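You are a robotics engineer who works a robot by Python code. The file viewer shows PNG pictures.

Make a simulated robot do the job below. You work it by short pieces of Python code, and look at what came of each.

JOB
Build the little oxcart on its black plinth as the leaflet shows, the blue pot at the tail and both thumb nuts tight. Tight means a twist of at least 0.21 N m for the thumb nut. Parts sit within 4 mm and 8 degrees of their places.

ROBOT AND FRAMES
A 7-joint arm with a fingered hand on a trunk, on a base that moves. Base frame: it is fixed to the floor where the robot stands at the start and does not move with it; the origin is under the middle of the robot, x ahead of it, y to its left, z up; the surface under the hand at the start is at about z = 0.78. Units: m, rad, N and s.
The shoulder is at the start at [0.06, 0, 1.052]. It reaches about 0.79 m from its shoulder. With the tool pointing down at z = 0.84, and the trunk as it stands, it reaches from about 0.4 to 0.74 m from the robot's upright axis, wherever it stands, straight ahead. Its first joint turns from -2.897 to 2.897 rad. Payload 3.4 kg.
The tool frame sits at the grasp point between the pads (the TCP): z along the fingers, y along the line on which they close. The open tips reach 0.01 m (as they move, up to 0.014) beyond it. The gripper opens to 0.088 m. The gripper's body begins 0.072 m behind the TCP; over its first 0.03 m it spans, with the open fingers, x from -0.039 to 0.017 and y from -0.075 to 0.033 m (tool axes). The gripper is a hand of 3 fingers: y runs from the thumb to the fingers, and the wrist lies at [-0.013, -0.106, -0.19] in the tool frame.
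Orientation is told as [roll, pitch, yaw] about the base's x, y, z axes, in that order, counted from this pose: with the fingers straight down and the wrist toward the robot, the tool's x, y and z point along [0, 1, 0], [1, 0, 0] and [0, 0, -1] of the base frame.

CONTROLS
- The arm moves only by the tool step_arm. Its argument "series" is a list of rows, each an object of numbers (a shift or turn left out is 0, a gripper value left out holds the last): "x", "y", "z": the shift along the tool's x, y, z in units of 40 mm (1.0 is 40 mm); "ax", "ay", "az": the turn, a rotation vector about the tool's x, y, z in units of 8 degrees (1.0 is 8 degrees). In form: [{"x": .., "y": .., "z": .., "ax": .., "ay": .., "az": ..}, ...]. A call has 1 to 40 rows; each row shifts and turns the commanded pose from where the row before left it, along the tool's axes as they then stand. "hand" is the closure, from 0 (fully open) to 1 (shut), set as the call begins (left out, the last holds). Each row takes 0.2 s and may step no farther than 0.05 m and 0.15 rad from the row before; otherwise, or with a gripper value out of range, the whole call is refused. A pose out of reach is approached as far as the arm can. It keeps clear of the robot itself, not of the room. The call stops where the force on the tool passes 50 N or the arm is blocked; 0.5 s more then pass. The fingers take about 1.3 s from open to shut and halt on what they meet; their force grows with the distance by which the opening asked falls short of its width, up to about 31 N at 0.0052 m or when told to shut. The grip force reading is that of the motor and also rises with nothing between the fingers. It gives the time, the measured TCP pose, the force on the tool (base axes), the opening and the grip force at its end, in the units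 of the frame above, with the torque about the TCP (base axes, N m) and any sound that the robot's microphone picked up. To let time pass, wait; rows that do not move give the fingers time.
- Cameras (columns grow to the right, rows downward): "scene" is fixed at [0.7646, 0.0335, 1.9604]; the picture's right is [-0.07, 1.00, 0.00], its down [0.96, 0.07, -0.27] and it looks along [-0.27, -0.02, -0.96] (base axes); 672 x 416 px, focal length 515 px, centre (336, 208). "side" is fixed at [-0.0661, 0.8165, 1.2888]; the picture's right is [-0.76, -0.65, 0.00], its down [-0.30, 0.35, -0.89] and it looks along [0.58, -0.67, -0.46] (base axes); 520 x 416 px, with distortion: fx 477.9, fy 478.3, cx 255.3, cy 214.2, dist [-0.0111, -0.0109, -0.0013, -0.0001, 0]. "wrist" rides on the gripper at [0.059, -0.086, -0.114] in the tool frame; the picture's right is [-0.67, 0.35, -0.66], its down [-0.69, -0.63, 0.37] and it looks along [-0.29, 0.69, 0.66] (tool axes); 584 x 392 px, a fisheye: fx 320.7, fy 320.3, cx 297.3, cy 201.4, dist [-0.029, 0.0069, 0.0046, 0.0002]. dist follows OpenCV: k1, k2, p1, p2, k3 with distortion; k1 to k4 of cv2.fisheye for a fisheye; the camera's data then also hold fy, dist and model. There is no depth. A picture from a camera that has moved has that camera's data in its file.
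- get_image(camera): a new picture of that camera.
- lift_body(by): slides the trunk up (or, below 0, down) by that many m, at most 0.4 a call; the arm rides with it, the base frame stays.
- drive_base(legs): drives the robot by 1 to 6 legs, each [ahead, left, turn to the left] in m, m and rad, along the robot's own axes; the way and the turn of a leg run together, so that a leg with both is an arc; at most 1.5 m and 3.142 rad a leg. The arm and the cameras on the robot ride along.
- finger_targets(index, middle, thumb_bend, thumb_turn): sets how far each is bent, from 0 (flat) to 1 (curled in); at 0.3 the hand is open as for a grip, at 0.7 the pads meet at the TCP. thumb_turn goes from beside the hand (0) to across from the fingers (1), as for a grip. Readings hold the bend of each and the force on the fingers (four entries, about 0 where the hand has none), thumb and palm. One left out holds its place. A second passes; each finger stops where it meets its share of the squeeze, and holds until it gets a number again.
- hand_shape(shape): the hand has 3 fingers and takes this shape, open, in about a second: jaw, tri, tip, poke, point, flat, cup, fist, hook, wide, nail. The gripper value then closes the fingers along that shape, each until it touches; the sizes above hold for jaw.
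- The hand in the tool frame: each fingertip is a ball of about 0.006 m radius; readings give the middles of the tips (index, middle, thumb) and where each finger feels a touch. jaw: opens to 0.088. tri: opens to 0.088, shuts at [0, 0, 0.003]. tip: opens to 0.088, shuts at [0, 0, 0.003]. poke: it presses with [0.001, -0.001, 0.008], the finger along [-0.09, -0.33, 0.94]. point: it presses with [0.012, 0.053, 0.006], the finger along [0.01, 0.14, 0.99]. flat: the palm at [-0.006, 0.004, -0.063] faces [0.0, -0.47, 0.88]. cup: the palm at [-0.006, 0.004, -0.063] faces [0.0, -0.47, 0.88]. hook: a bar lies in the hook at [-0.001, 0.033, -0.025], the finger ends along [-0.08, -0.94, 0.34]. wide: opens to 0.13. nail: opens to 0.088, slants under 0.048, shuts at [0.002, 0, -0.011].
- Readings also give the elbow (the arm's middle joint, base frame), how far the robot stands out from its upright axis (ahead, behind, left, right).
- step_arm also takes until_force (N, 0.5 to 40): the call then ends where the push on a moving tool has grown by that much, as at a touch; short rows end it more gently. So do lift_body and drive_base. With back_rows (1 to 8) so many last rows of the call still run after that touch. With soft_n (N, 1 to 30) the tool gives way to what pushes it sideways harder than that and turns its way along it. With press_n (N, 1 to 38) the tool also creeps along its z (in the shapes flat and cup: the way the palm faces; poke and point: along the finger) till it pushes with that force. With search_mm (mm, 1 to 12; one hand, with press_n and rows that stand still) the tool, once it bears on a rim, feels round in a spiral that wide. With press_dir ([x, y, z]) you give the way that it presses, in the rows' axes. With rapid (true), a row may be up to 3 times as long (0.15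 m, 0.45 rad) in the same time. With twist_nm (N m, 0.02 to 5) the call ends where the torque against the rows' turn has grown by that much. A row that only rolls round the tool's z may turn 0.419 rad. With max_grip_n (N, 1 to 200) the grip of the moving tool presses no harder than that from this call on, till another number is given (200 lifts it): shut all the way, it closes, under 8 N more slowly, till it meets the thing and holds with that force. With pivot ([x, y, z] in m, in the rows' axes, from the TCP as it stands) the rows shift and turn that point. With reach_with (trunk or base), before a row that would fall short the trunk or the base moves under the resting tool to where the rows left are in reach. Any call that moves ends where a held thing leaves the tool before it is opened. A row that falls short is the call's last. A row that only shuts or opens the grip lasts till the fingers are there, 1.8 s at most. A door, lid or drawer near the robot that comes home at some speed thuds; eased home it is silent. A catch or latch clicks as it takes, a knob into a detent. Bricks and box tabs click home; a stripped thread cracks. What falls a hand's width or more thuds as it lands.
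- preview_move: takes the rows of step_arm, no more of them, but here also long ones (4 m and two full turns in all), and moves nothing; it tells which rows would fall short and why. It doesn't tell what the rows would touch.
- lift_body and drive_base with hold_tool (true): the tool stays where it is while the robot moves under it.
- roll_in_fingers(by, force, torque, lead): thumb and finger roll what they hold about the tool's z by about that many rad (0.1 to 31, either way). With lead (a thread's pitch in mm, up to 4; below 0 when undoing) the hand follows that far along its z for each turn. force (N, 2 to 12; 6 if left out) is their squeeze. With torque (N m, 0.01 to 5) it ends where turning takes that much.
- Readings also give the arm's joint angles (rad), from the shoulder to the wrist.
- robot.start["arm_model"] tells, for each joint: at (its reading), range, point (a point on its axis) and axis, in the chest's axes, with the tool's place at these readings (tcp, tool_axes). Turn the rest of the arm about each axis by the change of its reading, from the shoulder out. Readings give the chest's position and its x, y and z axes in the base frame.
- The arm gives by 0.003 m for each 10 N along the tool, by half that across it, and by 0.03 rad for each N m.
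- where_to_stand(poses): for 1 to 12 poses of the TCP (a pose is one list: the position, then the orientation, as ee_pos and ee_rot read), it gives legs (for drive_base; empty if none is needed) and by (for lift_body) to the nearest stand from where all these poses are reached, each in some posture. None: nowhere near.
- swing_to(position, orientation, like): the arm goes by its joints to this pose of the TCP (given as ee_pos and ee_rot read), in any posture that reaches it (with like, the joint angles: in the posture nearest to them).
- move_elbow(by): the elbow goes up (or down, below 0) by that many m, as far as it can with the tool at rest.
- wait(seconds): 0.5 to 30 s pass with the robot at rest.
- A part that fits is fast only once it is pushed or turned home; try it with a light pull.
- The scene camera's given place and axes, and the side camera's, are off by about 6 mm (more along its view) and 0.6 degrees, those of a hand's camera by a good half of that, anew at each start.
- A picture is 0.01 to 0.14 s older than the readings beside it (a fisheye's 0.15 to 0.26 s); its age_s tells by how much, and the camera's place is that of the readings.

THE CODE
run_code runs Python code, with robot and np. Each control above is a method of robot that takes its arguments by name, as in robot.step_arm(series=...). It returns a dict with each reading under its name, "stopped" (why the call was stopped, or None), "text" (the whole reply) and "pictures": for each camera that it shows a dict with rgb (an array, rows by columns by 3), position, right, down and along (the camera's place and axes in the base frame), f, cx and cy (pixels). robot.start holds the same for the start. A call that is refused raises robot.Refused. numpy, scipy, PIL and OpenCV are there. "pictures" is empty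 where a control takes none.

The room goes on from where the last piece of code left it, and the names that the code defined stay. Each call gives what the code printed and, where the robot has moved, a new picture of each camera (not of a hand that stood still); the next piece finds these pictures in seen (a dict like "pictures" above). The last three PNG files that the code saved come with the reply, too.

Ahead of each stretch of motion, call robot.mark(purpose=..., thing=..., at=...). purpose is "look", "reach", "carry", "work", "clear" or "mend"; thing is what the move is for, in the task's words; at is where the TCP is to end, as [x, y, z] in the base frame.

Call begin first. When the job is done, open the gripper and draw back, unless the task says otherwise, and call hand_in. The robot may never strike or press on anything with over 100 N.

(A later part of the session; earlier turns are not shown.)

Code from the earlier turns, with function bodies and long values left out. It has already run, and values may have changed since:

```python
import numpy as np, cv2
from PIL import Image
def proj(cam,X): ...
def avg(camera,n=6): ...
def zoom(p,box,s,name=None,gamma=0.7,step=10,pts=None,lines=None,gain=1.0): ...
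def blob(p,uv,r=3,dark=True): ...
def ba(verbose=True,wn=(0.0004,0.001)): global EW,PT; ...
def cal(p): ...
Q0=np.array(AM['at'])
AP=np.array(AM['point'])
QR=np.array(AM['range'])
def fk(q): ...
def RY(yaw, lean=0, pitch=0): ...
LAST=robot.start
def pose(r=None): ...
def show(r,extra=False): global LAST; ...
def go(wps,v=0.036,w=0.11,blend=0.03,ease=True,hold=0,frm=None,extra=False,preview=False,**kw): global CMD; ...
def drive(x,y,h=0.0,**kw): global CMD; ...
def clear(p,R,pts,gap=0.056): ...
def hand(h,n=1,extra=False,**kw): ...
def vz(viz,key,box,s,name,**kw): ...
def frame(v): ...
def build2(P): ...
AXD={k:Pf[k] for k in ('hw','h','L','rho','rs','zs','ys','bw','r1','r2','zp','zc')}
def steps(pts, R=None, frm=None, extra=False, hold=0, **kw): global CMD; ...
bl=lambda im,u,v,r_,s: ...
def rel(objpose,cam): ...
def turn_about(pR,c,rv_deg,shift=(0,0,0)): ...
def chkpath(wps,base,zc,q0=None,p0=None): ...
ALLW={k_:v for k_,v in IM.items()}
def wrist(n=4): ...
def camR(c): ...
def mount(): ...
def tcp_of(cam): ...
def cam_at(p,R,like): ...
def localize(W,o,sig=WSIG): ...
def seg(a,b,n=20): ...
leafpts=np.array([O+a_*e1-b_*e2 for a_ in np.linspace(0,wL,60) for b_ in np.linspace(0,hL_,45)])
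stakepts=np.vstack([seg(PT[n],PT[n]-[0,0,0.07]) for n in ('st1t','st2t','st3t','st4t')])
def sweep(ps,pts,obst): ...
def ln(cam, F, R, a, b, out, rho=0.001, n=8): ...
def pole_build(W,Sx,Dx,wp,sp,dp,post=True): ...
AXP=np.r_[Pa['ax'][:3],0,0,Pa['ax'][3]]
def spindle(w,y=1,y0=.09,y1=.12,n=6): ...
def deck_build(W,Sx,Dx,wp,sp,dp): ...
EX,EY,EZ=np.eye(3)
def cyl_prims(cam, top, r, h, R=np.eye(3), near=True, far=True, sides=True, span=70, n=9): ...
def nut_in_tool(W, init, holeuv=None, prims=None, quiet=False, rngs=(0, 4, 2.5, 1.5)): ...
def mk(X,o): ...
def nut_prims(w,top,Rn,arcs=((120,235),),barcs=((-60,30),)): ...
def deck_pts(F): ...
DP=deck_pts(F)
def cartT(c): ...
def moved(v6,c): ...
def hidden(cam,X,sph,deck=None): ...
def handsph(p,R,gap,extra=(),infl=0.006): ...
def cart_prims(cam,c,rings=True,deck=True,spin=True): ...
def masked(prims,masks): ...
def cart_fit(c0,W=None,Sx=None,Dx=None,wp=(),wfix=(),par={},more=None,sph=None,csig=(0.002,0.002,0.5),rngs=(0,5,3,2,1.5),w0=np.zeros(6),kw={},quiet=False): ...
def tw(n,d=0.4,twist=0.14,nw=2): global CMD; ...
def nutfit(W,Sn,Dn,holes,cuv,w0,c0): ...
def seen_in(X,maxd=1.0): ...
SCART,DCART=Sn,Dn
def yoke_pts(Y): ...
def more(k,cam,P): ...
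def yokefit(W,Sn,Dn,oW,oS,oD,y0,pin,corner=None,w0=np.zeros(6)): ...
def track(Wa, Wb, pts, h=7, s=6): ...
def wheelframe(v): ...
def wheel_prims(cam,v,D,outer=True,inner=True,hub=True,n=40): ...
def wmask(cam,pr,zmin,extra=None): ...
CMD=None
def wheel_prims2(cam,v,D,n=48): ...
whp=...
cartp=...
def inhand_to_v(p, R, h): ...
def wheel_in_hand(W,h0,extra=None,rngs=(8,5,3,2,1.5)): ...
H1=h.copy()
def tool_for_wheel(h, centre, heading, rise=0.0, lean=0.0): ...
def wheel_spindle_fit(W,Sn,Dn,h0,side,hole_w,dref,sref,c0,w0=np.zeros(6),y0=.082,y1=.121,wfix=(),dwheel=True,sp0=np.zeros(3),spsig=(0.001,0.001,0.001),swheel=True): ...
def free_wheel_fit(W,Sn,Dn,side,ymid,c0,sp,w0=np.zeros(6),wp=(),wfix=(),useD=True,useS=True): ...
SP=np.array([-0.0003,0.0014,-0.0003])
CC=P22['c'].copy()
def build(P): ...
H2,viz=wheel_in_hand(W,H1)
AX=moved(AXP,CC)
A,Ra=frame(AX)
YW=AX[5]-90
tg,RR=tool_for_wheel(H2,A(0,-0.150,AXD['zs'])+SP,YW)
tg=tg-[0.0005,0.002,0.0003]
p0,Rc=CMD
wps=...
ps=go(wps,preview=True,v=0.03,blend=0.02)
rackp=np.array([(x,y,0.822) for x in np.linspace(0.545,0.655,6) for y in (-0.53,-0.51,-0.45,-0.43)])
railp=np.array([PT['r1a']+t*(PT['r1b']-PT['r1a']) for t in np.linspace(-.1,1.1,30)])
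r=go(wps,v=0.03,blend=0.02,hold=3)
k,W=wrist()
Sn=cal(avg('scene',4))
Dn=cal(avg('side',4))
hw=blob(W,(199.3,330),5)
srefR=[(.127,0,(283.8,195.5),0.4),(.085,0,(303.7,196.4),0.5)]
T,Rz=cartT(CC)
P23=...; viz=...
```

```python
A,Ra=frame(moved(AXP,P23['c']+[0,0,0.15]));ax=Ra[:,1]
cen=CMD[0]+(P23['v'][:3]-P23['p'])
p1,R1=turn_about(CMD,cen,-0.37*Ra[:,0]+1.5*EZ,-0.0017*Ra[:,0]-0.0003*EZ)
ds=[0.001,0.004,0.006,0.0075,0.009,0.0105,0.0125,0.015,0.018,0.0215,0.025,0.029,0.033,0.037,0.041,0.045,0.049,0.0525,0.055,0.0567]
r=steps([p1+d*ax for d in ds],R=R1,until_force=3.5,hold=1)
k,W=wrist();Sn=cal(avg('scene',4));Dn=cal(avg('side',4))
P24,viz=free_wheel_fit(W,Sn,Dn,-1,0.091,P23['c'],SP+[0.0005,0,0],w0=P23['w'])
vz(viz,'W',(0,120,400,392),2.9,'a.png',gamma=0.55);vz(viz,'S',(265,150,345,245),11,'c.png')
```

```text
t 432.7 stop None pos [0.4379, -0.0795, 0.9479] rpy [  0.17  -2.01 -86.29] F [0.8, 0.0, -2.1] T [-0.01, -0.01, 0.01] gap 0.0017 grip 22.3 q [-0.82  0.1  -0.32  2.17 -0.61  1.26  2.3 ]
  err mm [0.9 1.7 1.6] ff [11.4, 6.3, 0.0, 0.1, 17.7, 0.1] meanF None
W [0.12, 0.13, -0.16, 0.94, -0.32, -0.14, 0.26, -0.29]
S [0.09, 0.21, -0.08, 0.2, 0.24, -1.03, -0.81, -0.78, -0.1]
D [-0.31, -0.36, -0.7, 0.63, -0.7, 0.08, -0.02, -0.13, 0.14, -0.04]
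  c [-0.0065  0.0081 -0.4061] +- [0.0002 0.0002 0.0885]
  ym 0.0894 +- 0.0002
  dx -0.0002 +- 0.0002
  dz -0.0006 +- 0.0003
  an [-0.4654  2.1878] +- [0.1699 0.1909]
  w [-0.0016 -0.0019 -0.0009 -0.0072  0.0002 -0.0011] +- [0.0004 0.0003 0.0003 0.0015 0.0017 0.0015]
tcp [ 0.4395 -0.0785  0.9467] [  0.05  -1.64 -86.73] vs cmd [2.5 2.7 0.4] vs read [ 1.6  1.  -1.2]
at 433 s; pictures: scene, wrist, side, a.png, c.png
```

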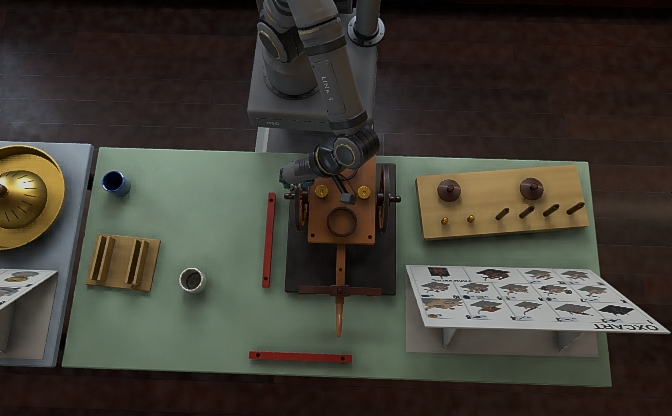

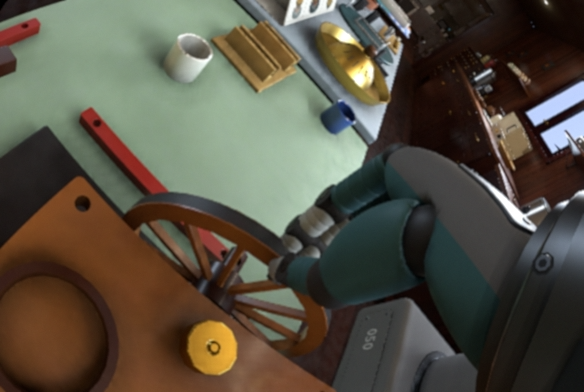

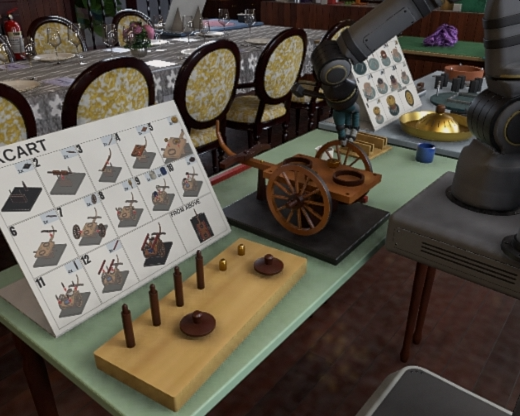

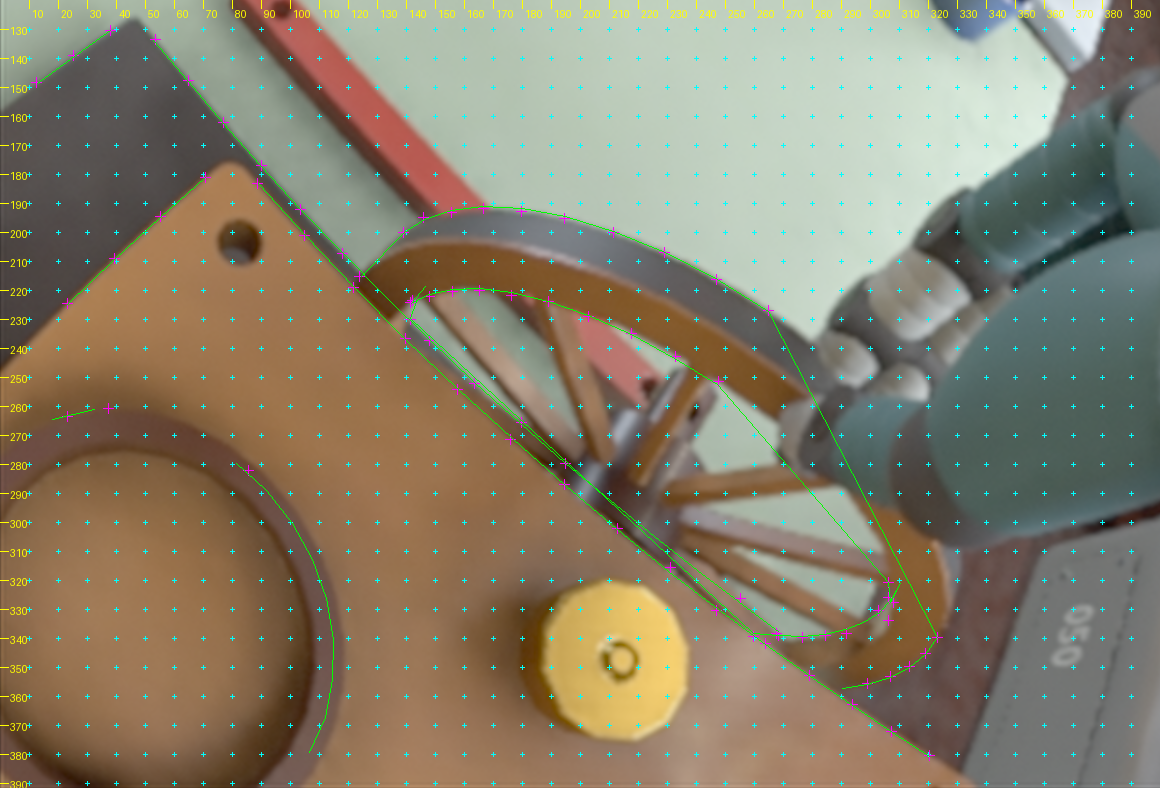

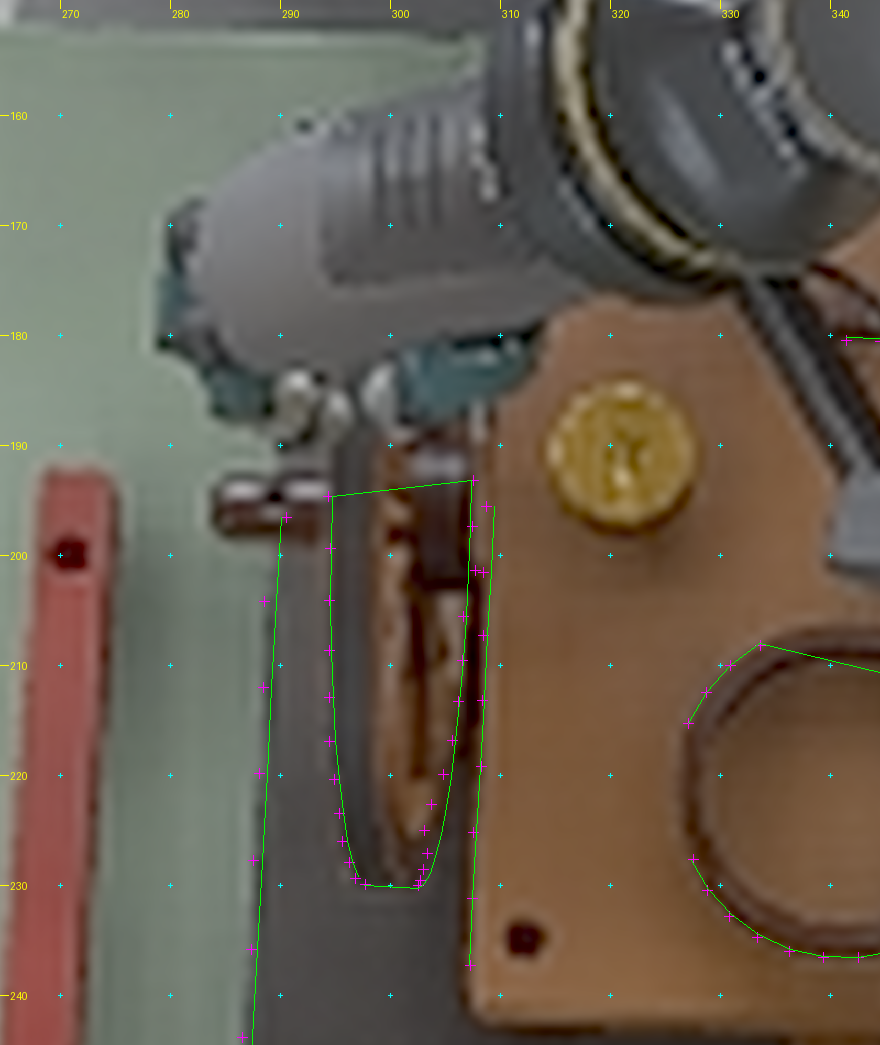

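```python
p1=CMD[0].copy()
r=steps([p1-0.0008*ax-[0,0,0.0003],p1-0.0016*ax-[0,0,0.0006]],hold=1)
robot.mark(purpose='clear',thing='second wheel',at=[0.438,-0.08,0.99])
r=hand(0.66,n=2)
r=go([(CMD[0]+[0,0,0.04],CMD[1])],v=0.02,hold=1)
k,W=wrist();Sn=cal(avg('scene',4));Dn=cal(avg('side',4))
P25,viz=free_wheel_fit(W,Sn,Dn,-1,0.091,P24['c'],SP+[0.0005,0,0],w0=P24['w'])
vz(viz,'W',(0,120,400,392),2.9,'a.png',gamma=0.55)
zoom(Dn,(105,235,305,365),6,'b.png',gamma=0.6)
L_=[x for x in seen_in(PT['pin1t']) if x[1][0]=='W'];print(L_[:6])
ims=[]
for d,k_,u in L_[:4]:
    c=cal(ALLW[k_]);h=int(0.03/d*320);ims.append(zoom(c,(u[0]-h,u[1]-h,u[0]+h,u[1]+h),500/(2*h),step=10).resize((500,500)))
I=Image.new('RGB',(1000,1000))
for i,m in enumerate(ims): I.paste(m,((i%2)*500,(i//2)*500))
I.save('c.png')
```

```text
t 433.4 stop None pos [0.4389, -0.0799, 0.9467] rpy [  0.17  -2.01 -86.29] F [-0.2, 0.9, 0.6] T [-0.02, 0.01, -0.06] gap 0.0014 grip 21.4 q [-0.81  0.09 -0.32  2.17 -0.62  1.26  2.3 ]
  err mm [1.8 2.9 1. ] ff [13.6, 6.0, 0.0, 0.0, 20.9, 0.0] meanF None
t 435.0 stop None pos [0.4383, -0.0809, 0.9464] rpy [  0.17  -2.01 -86.29] F [-0.1, 1.1, 0.1] T [-0.03, 0.01, 0.0] gap 0.031 grip 0.2 q [-0.81  0.1  -0.33  2.17 -0.62  1.25  2.3 ]
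t 436.6 stop None pos [0.4368, -0.0811, 0.986] rpy [  0.17  -2.01 -86.29] F [0.4, -0.4, 1.0] T [0.0, -0.04, 0.02] gap 0.031 grip 0.1 q [-0.81  0.01 -0.32  2.12 -0.62  1.38  2.24]
  rows 5 err mm [-0.3  1.7  0.3] deg [ 0.21 -0.16 -0.27]
W [0.85, -0.34, 0.12, 1.17, None, -0.08, -0.23, 0.13, -0.19, 0.11]
S [0.19, 0.18, -0.24, 0.28, -0.07, -0.85, -0.76, -0.83, 0.09]
D [-0.16, -0.29, -0.63, 0.45, -0.52, -0.08, -0.05, -0.17, 0.03, -0.13]
  c [-0.0068  0.0083 -0.4485] +- [0.0002 0.0001 0.0863]
  ym 0.0896 +- 0.0002
  dx 0.0003 +- 0.0002
  dz -0.0009 +- 0.0002
  an [ 0.0963 -0.4235] +- [0.1421 0.154 ]
  w [-0.0041 -0.0018 -0.002  -0.0059  0.0059 -0.0024] +- [0.0004 0.0004 0.0003 0.0016 0.0017 0.0016]
tcp [ 0.4397 -0.0789  0.9849] [ -0.18  -1.89 -86.65] vs cmd [ 2.6  4.  -0.8] vs read [ 2.9  2.2 -1.1]
[(0.266, 'W36', [40.0, 86.0]), (0.295, 'W26', [25.0, 43.0]), (0.301, 'W64', [259.0, 244.0]), (0.304, 'W38', [135.0, 55.0]), (0.305, 'W12', [17.0, 96.0]), (0.31, 'W33', [157.0, 62.0])]
at 437 s; pictures: scene, wrist, side, a.png, b.png, c.png
```

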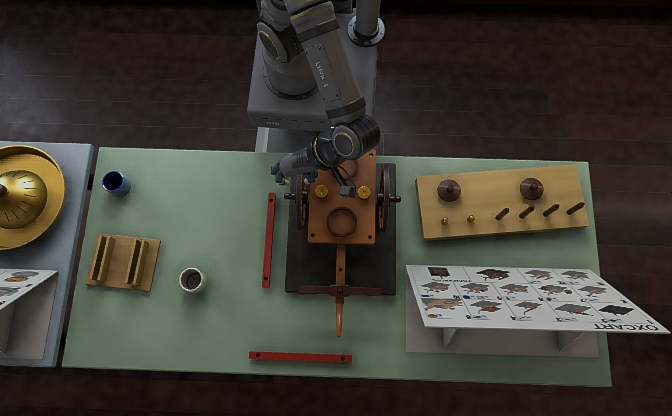

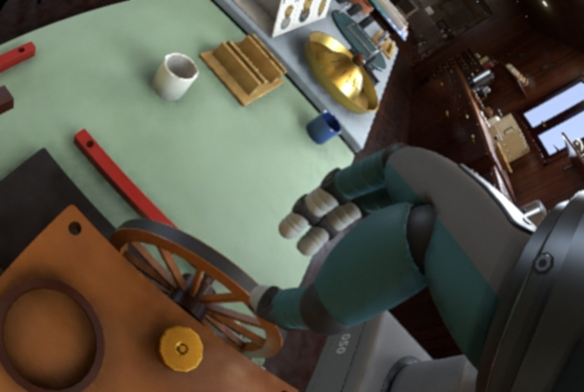

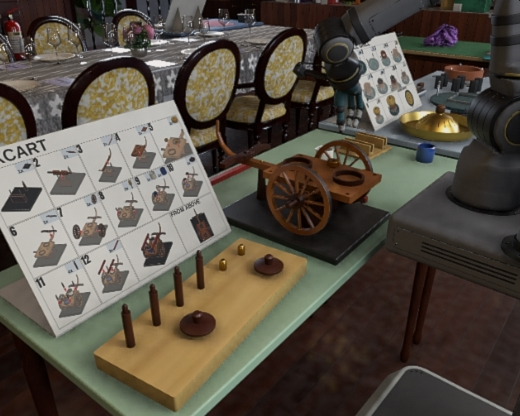

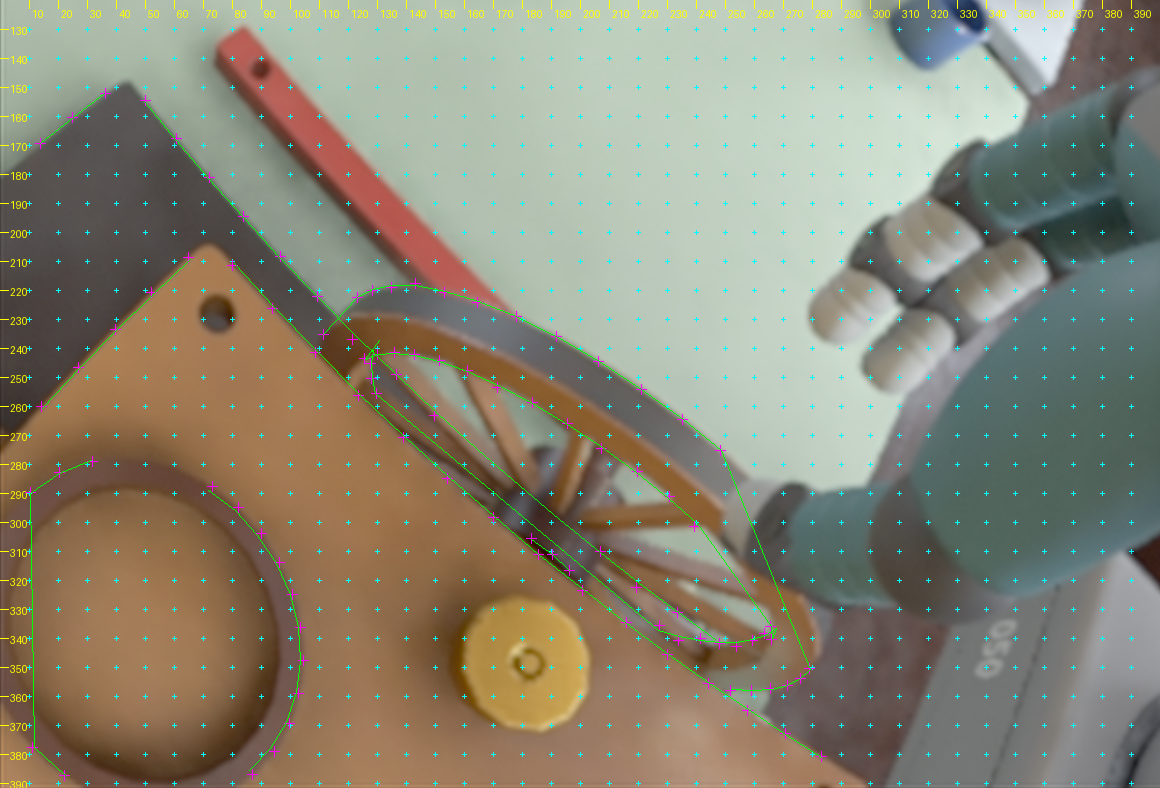

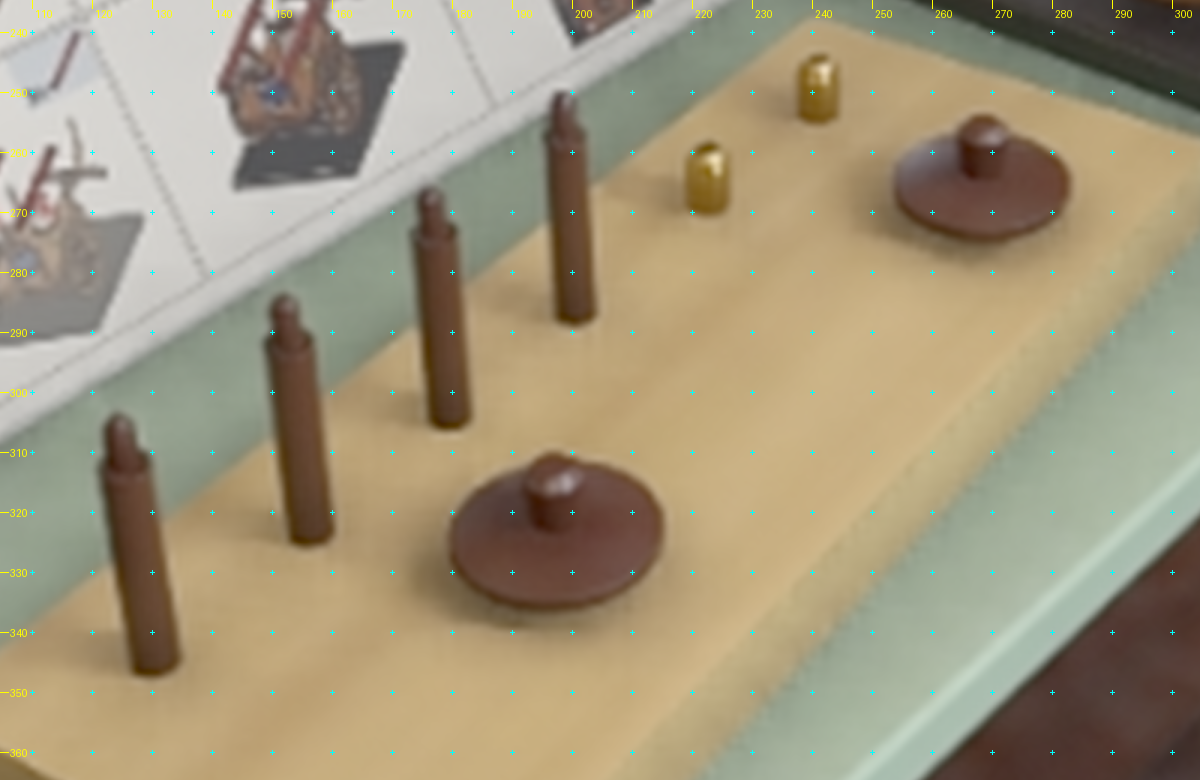

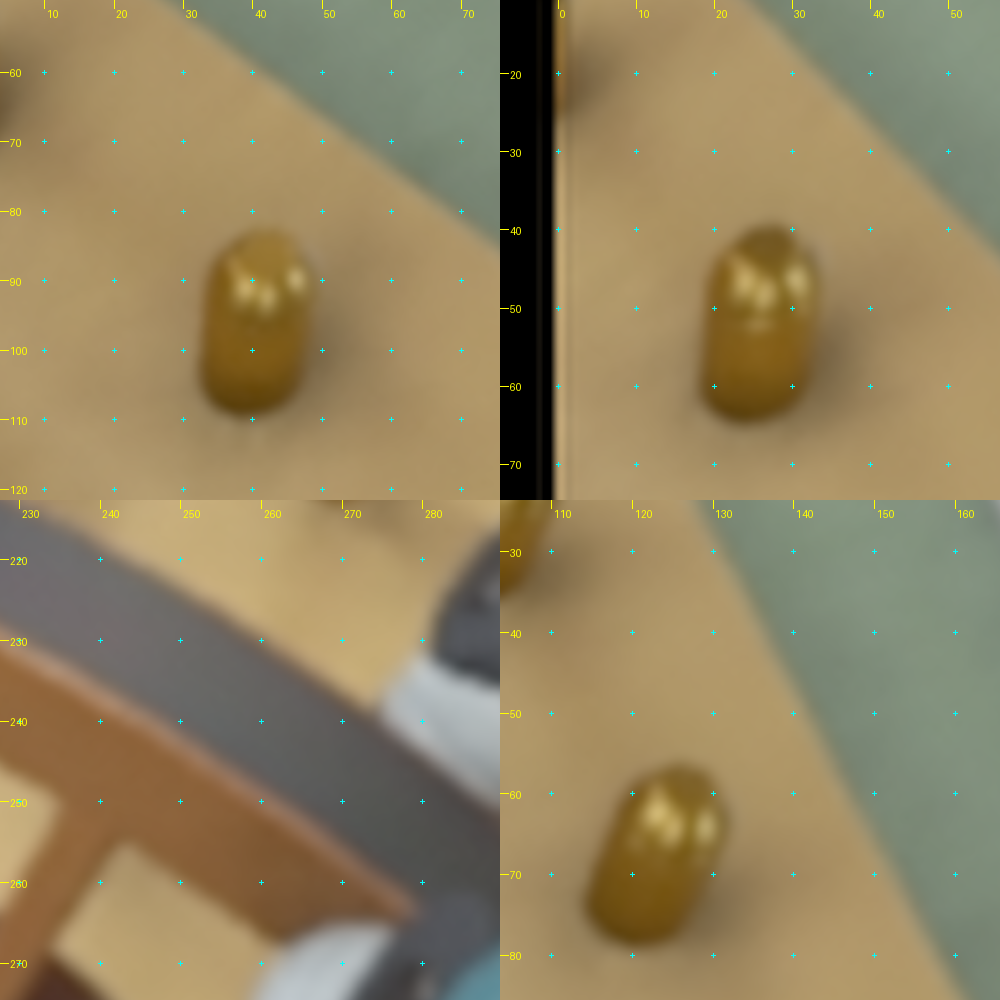

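```python
CC=np.array([-0.0066,0.0082,-0.42])
B=(0.02,-0.02,0);q0=np.array(LAST['joint angles'])
RpL=RY(2.5,18);RpR=RY(2.5,-8)
pin1=np.r_[PT['pin1t'][:2],0.8175];pin2=np.r_[PT['pin2t'][:2],0.8175]
chkpath([((0.38,0.02,0.99),RY(-86)),((0.43,0.15,1.0),RY(-40,8)),(pin1+[0,0,0.03],RpL),(pin1,RpL),((0.429,0.128,0.92),RpL),((0.429,0.128,0.894),RpL),(pin2,RpR),((0.44,0.1,1.0),RpR),((0.439,-0.102,0.93),RpR),((0.439,-0.102,0.894),RpR)],B,1.048,q0)
robot.mark(purpose='reach',thing='linchpin',at=[0.452,0.248,0.82])
r=drive(0.02,-0.02)
hov=pin1-0.003*RpL[:,2]+np.array([0,-0.002,0.03])
wps=[(np.array([0.42,0.13,1.0]),RY(-45,6)),(np.array([0.448,0.235,0.96]),RY(-8,16)),(hov+[0,0,0.03],RpL),(hov,RpL)]
ps=go(wps,preview=True,w=0.13)
AX=moved(AXP,CC);A,Ra=frame(AX)
def wheelpts(y): return np.array([A(r_*np.cos(t),y+d,AXD['zs']+r_*np.sin(t))+SP for t in np.linspace(0,6.28,72) for r_,d in ((0.075,0.0048),(0.075,-0.0048),(0.064,0.0048),(0.064,-0.0048),(0.052,0.003),(0.052,-0.003),(0.04,0.003),(0.04,-0.003),(0.028,0.003),(0.028,-0.003),(0.016,0.0133),(0.016,-0.0133))])
WLp,WRp=wheelpts(0.0902),wheelpts(-0.0896)
print([clear(p,R,np.vstack([WLp,leafpts,stakepts]),0.03)[0] for p,R in ps])
```

```text
Traceback (most recent call last):
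  File "code37", line 5, in chkpath
    q,e,a=ik(p,R,base,zc,q);print(np.round(p,3),np.round(q,2),round(e,1),round(a,1),'elbow',np.round(fk(q)[2][3]+[base[0],base[1],zc],2))
          ~~^^^^^^^^^^^^^^^
  File "code9", line 18, in ik
    s=least_squares(f,np.clip(q0,QR[:,0]+1e-3,QR[:,1]-1e-3),bounds=(QR[:,0],QR[:,1]))
  File "code9", line 17, in f
    a,b,pts=fk(q);return np.r_[(a-pl)*100,Rot.from_matrix(b@Rl.T).as_rotvec()*20,0.02*(q-q0),0.1*q[2]]
            ~~^^^
  File "code9", line 10, in fk
    Ri=Rot.from_rotvec(AX[i]*(q[i]-Q0[i])).as_matrix();ti=AP[i]-Ri@AP[i]
       ~~~~~~~~~~~~~~~^^^^^^^^^^^^^^^^^^^^
ValueError: Expected `rot_vec` to have shape (3,) or (N, 3), got ()
at 437 s; pictures: none, as the robot has not moved
```

```python
AX=np.array(robot.start['arm_model']['axis'],float);AX/=np.linalg.norm(AX,axis=1,keepdims=True)
print(np.shape(AP),np.shape(Q0),np.shape(QR))
chkpath([((0.38,0.02,0.99),RY(-86)),((0.43,0.15,1.0),RY(-40,8)),(pin1+[0,0,0.03],RpL),(pin1,RpL),((0.429,0.128,0.92),RpL),((0.429,0.128,0.894),RpL),(pin2,RpR),((0.44,0.1,1.0),RpR),((0.439,-0.102,0.93),RpR),((0.439,-0.102,0.894),RpR)],B,1.048,q0)
print(fk(np.array(LAST['joint angles']))[0]+np.array(LAST['chest position']),LAST['ee_pos'])
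```

```text
(7, 3) (7,) (7, 2)
[0.38 0.02 0.99] [-0.51 -0.01 -0.02  2.12 -0.6   1.37  2.21] 0.0 0.0 elbow [ 0.11 -0.01  1.31]
[0.43 0.15 1.  ] [-0.73  0.18  0.01  1.86 -0.71  1.23  1.67] 0.0 0.0 elbow [0.14 0.03 1.3 ]
[0.452 0.248 0.848] [-0.86  0.61  0.    1.81 -1.08  0.77  1.55] 0.0 0.0 elbow [0.2  0.11 1.24]
[0.452 0.248 0.818] [-0.87  0.69 -0.    1.8  -1.14  0.73  1.63] 0.0 0.0 elbow [0.2  0.13 1.23]
[0.429 0.128 0.92 ] [-0.68  0.12 -0.01  2.25 -1.09  0.67  1.38] 0.0 0.0 elbow [0.13 0.02 1.3 ]
[0.429 0.128 0.894] [-0.67  0.19 -0.    2.26 -1.2   0.64  1.51] 0.0 0.0 elbow [0.15 0.03 1.3 ]
[0.443 0.307 0.818] [-0.83  0.62  0.    1.92 -1.47  0.36  2.2 ] 0.0 0.0 elbow [0.2  0.11 1.24]
[0.44 0.1  1.  ] [-0.38 -0.21 -0.08  2.3  -0.16  0.4   0.42] 0.0 0.0 elbow [ 0.06 -0.03  1.31]
[ 0.439 -0.102  0.93 ] [ 0.42  0.01 -0.03  2.33  1.02  0.47 -1.31] 0.0 0.0 elbow [ 0.11 -0.04  1.31]
[ 0.439 -0.102  0.894] [ 0.46  0.11 -0.    2.36  1.28  0.42 -1.59] 0.0 0.0 elbow [ 0.14 -0.05  1.3 ]
[ 0.4387 -0.0806  0.9852] [0.4368, -0.0811, 0.986]
at 437 s; pictures: none, as the robot has not moved
```

```python
robot.mark(purpose='reach',thing='linchpin',at=[0.452,0.248,0.82])
r=drive(0.02,-0.02)
hov=pin1-0.003*RpL[:,2]+np.array([0,-0.002,0.03])
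wps=[(np.array([0.42,0.13,1.0]),RY(-45,6)),(np.array([0.448,0.235,0.96]),RY(-8,16)),(hov+[0,0,0.03],RpL),(hov,RpL)]
ps=go(wps,preview=True,w=0.13)
AXC=moved(AXP,CC);A,Ra=frame(AXC)
def wheelpts(y): return np.array([A(r_*np.cos(t),y+d,AXD['zs']+r_*np.sin(t))+SP for t in np.linspace(0,6.28,72) for r_,d in ((0.075,0.0048),(0.075,-0.0048),(0.064,0.0048),(0.064,-0.0048),(0.052,0.003),(0.052,-0.003),(0.04,0.003),(0.04,-0.003),(0.028,0.003),(0.028,-0.003),(0.016,0.0133),(0.016,-0.0133))])
WLp,WRp=wheelpts(0.0902),wheelpts(-0.0896)
print([clear(p,R,np.vstack([WLp,leafpts,stakepts]),0.03)[0] for p,R in ps])
for L in (10,18,25): print(L,clear(A(0,.1151,AXD['zs']+0.0068+0.0085)+SP-0.003*RY(2.5,L)[:,2],RY(2.5,L),WLp,0.012))
for L in (0,-8,-15): print(L,clear(A(0,-.1151,AXD['zs']+0.0068+0.0085)+SP-0.003*RY(2.5,L)[:,2],RY(2.5,L),WRp,0.012))
```

```text
t 438.1 stop None pos [0.3811, 0.0218, 0.9865] rpy [  0.06  -2.23 -86.29] F [-0.8, 0.5, 0.4] T [0.04, 0.03, 0.0] gap 0.031 grip 0.0 q [-0.81  0.01 -0.32  2.12 -0.62  1.38  2.24]
  base [0.0216, -0.0207, -0.001] chest [0.0207, -0.018, 1.0477]
16 every row is in reach
fingertips at the last pose, as now bent (base frame): [[0.473, 0.252, 0.845], [0.474, 0.239, 0.85], [0.43, 0.246, 0.848]]
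[np.float64(55.4), np.float64(46.5), np.float64(39.4), np.float64(38.4), np.float64(39.1), np.float64(38.8), np.float64(39.2), np.float64(41.0), np.float64(51.2), np.float64(67.0), np.float64(84.8), np.float64(102.1), np.float64(109.9), np.float64(108.9), np.float64(97.1), np.float64(88.3)]
10 (np.float64(-0.2), np.int64(1))
18 (np.float64(0.8), np.int64(1))
25 (np.float64(1.8), np.int64(1))
0 (np.float64(2.1), np.int64(0))
-8 (np.float64(2.5), np.int64(0))
-15 (np.float64(3.0), np.int64(0))
at 438 s; pictures: scene, wrist, side
```

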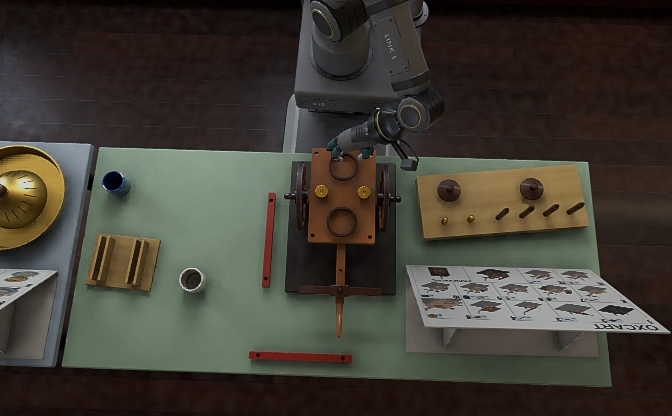

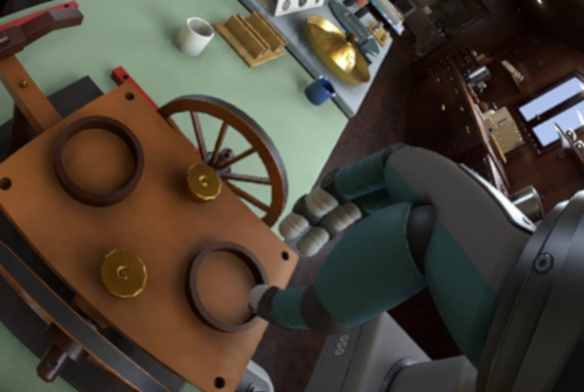

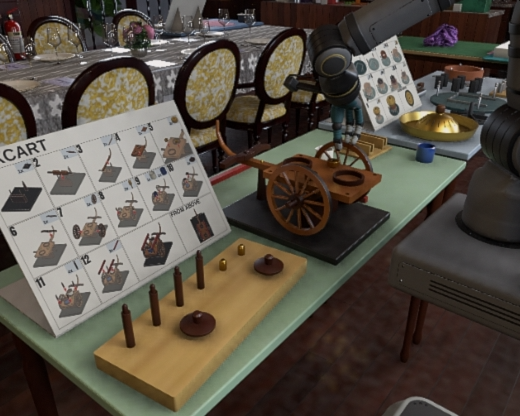

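```python
import inspect
print(wps)
print(hov,RpL,RpR,pin1,pin2)
print(pose())
```

```text
[(array([0.42, 0.13, 1.  ]), array([[ 0.7032,  0.7071, -0.0739],
       [ 0.7032, -0.7071, -0.0739],
       [-0.1045,  0.    , -0.9945]])), (array([0.448, 0.235, 0.96 ]), array([[ 0.1338,  0.9903, -0.0384],
       [ 0.9519, -0.1392, -0.273 ],
       [-0.2756,  0.    , -0.9613]])), (array([0.452 , 0.2469, 0.8804]), array([[-0.0415,  0.999 ,  0.0135],
       [ 0.9502,  0.0436, -0.3087],
       [-0.309 ,  0.    , -0.9511]])), (array([0.452 , 0.2469, 0.8504]), array([[-0.0415,  0.999 ,  0.0135],
       [ 0.9502,  0.0436, -0.3087],
       [-0.309 ,  0.    , -0.9511]]))]
[0.452  0.2469 0.8504] [[-0.0415  0.999   0.0135]
 [ 0.9502  0.0436 -0.3087]
 [-0.309   0.     -0.9511]] [[-0.0432  0.999  -0.0061]
 [ 0.9893  0.0436  0.139 ]
 [ 0.1392  0.     -0.9903]] [0.452  0.248  0.8175] [0.4434 0.3071 0.8175]
(array([0.3811, 0.0218, 0.9865]), array([[ 0.9979,  0.0647,  0.0035],
       [ 0.0648, -0.9971, -0.0388],
       [ 0.001 ,  0.039 , -0.9992]]))
at 438 s; pictures: none, as the robot has not moved
```

```python
robot.mark(purpose='reach',thing='linchpin',at=[0.452,0.247,0.8204])
r=go(wps,w=0.13,hold=1)
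r=show(robot.hand_shape(shape='tip'))
k,W=wrist();print(k)
Sn=cal(avg('scene'));Dn=cal(avg('side'))
U=proj(W,np.array([pin1+[0,0,0.0085],pin1,pin1-[0,0,0.0085],pin2+[0,0,0.0085]]));print(U)
zoom(W,(0,0,584,392),2,'a.png',pts=U)
u,v=U[1].astype(int);zoom(W,(u-50,v-50,u+50,v+50),8,'b.png',pts=U,step=10)
print(r['text'])
```

```text
t 441.7 stop None pos [0.453, 0.2475, 0.8504] rpy [-17.99  -0.06   2.46] F [0.6, -0.1, 0.4] T [0.01, -0.02, 0.03] gap 0.031 grip 0.0 q [-0.96  0.6  -0.12  1.82 -1.01  0.72  1.51]
  rows 17 err mm [1.  0.6 0. ] deg [ 0.01 -0.06 -0.04]
t 442.6 stop None pos [0.4529, 0.2474, 0.8506] rpy [-17.99  -0.11   2.46] F [0.9, -0.6, -0.8] T [0.0, 0.0, 0.02] gap 0.081 grip 0.0 q [-0.96  0.6  -0.12  1.83 -1.01  0.72  1.51]
W72
[[244.9762 261.9716]
 [233.4796 262.1454]
 [222.7634 262.2575]
 [169.851  177.7943]]
time_s: 442.6
ee_pos: [0.4529, 0.2474, 0.8506]
ee_rot: [-0.314, -0.002, 0.043]
contact_force: [0.9, -0.6, -0.8]
torque: [0.0, 0.0, 0.02]
finger_gap: 0.081
grip_force: 0.0
shape: tip
bend: [0.31, 0.91, 0.34, 0.98]
finger forces: [0.1, 0.0, 0.0, 0.0, 0.1, 0.1]
fingertips: [[0.0007, 0.0477, 0.002], [-0.008, -0.0024, -0.037], [-0.0004, -0.0493, 0.0021]]
joint angles: [-0.96, 0.597, -0.115, 1.826, -1.007, 0.723, 1.508]
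elbow: [0.1849, 0.1247, 1.2427]
trunk travel left (down, up): [-0.521, 0.069]
robot x, y, heading: [0.0217, -0.0207, -0.001]
stands out: [0.487, 0.253, 0.379, 0.262]
chest position: [0.021, -0.0178, 1.0477]
chest axes: [[1.0, 0.0004, 0.0004], [-0.0004, 1.0, -0.0011], [-0.0004, 0.0011, 1.0]]
at 443 s; pictures: scene, wrist, side, a.png, b.png
```

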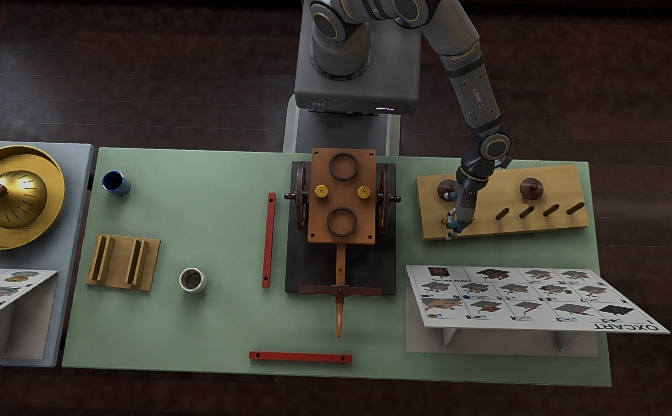

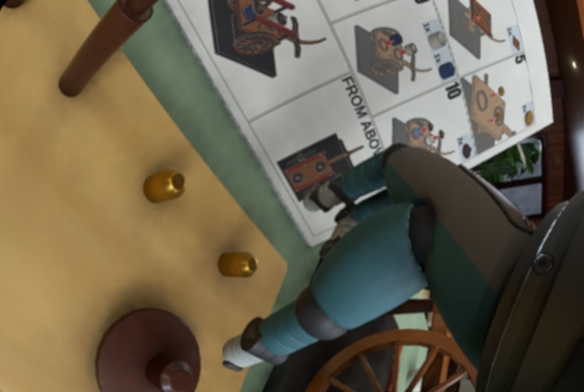

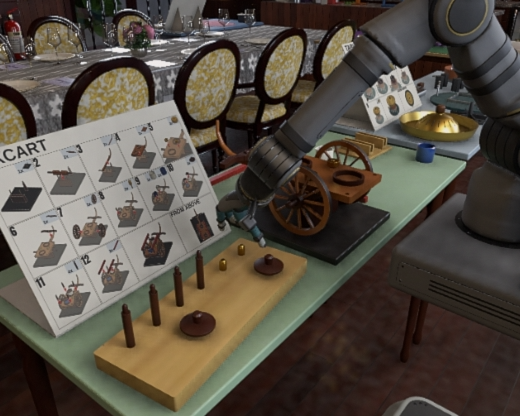

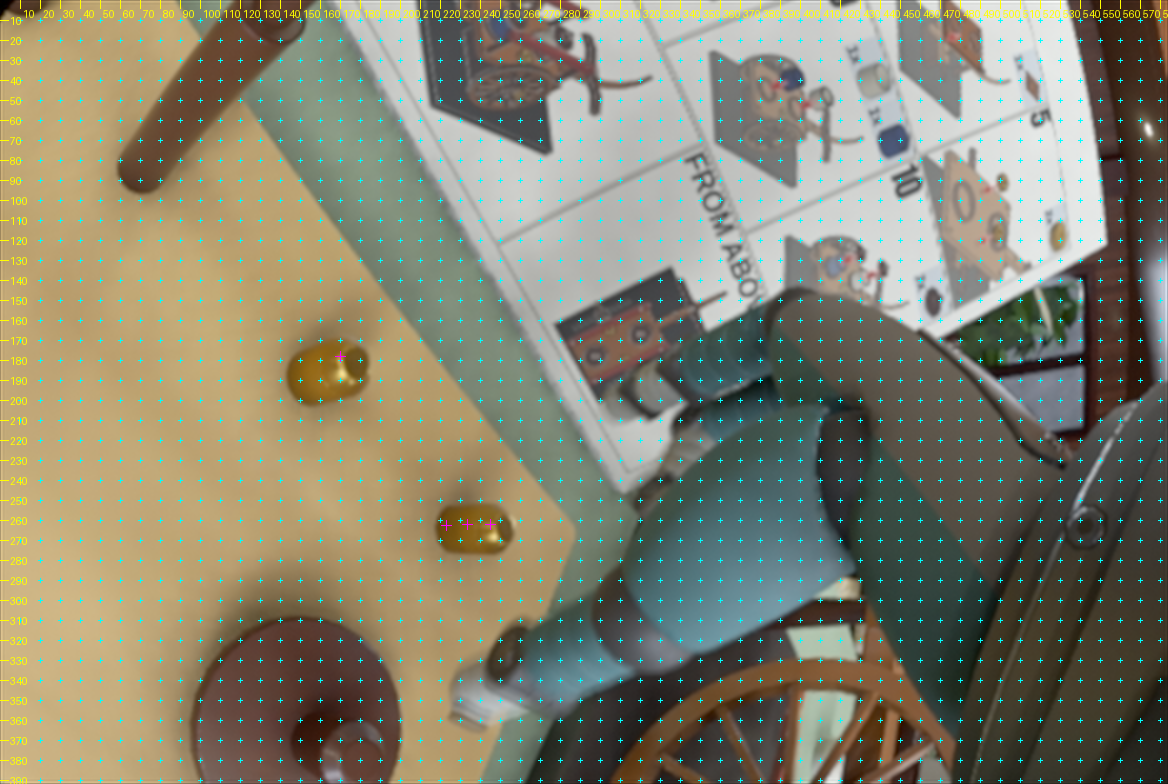

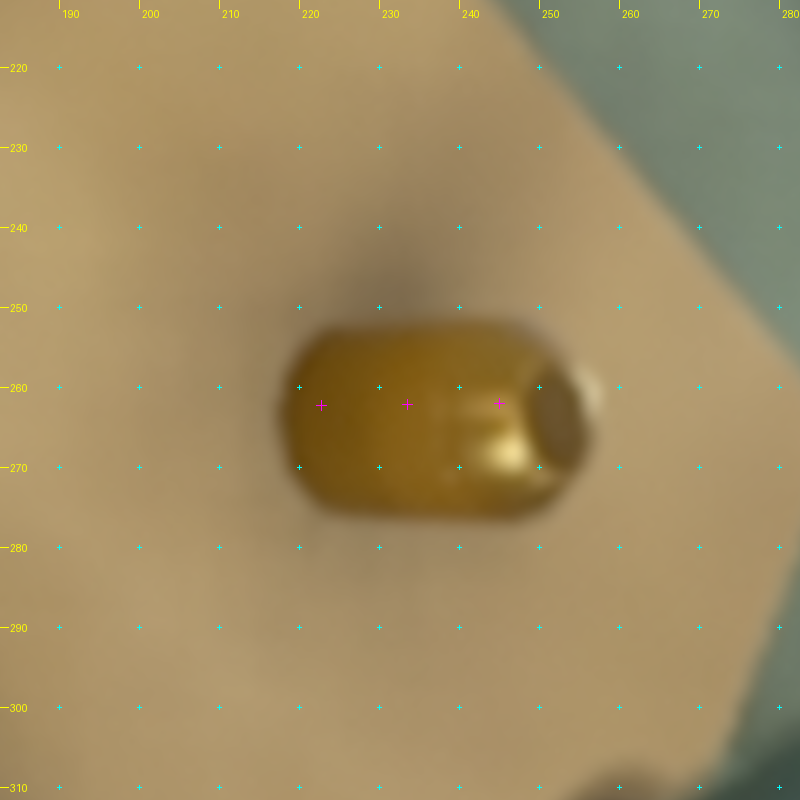

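```python
W72=W;S72=Sn;D72=Dn
Ud=proj(Dn,np.array([pin1+[0,0,0.0085],pin1-[0,0,0.0085],pin2+[0,0,0.0085],pin2-[0,0,0.0085]]));print(Ud)
zoom(Dn,(205,205,285,285),10,'a.png',pts=Ud,step=10)
zoom(W,(130,155,200,215),12,'b.png',step=10)
zoom(W,(205,235,275,295),12,'c.png',step=10)
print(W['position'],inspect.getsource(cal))
```

```text
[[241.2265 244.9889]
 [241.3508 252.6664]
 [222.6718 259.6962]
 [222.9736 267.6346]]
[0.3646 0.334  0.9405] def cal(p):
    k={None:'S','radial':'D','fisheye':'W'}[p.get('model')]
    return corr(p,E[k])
at 443 s; pictures: a.png, b.png, c.png
```

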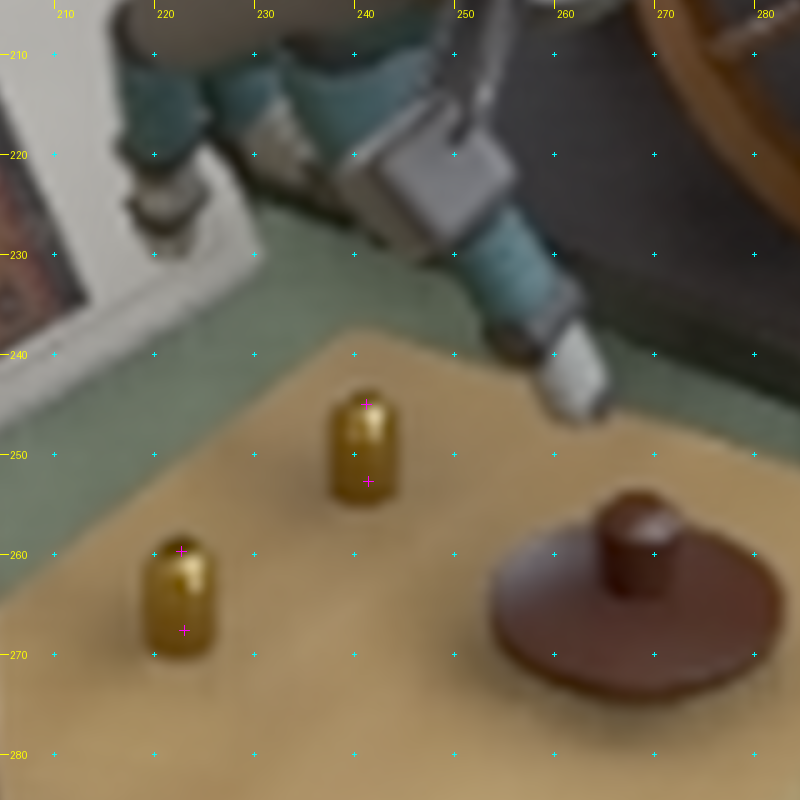

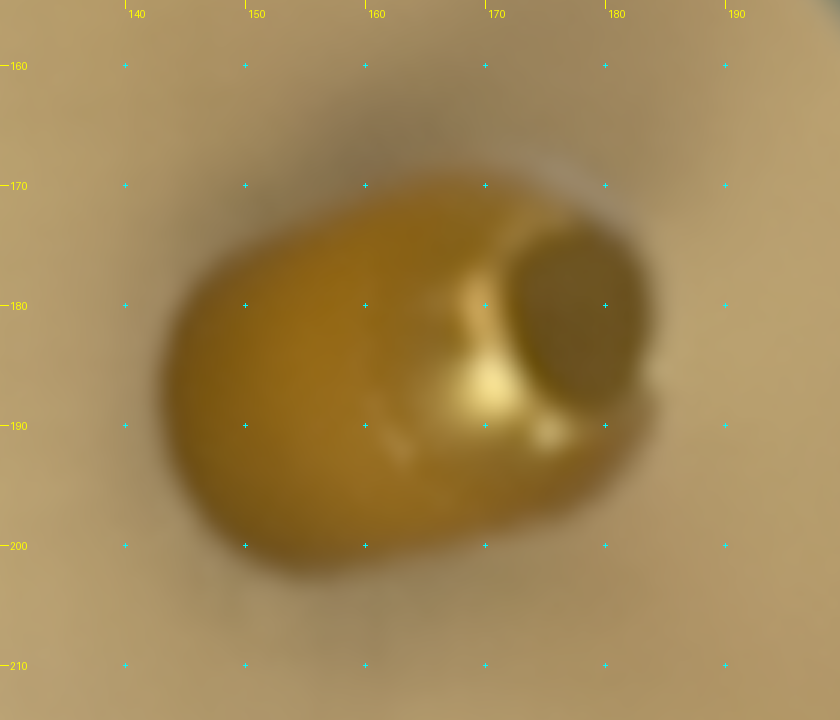

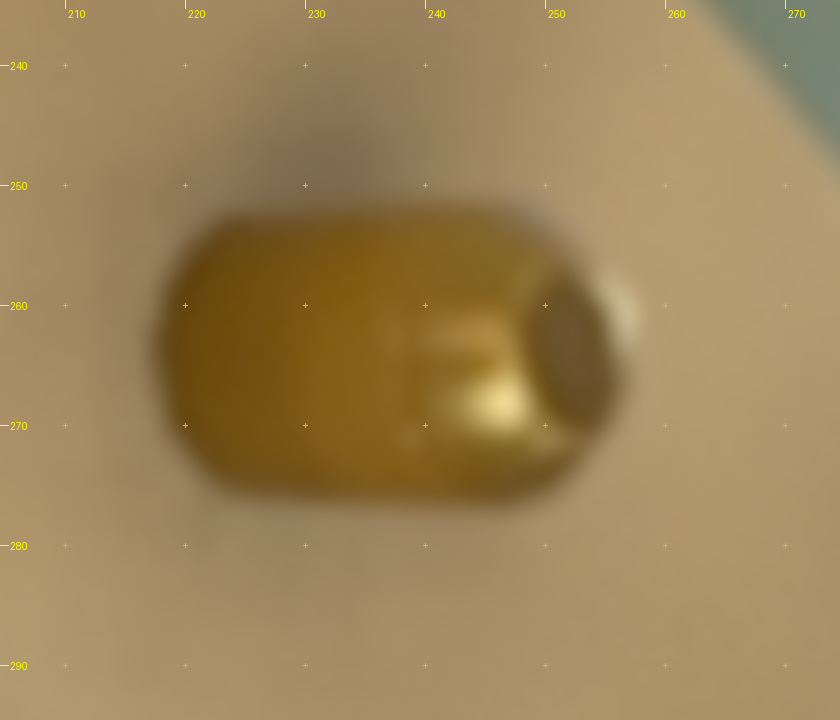

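```python
Us=proj(Sn,np.array([pin1+[0,0,0.0085],pin2+[0,0,0.0085]]));print(Us)
p,R=pose();ft=p+np.array(LAST['fingertips'])@R.T
print(proj(Sn,ft),proj(Dn,ft),proj(W,ft))
zoom(Sn,(425,170,505,250),10,'a.png',pts=np.r_[Us,proj(Sn,ft)],step=10,gamma=0.7)
Us=proj(SCART,np.array([pin1+[0,0,0.0085],pin2+[0,0,0.0085]]))
zoom(SCART,(425,170,505,250),10,'b.png',pts=Us,step=10,gamma=0.7)
zoom(Dn,(205,205,285,285),10,'c.png',pts=proj(Dn,ft),step=10)
```

```text
[[445.0736 218.9025]
 [471.2724 217.1019]]
[[447.3903 237.6814]
 [452.3039 210.9337]
 [445.8147 195.4992]] [[221.7184 226.6237]
 [240.3268 216.5808]
 [262.327  242.4913]] [[312.6391 198.5219]
 [353.5853 255.2086]
 [236.5316 350.2086]]
at 443 s; pictures: a.png, b.png, c.png
```

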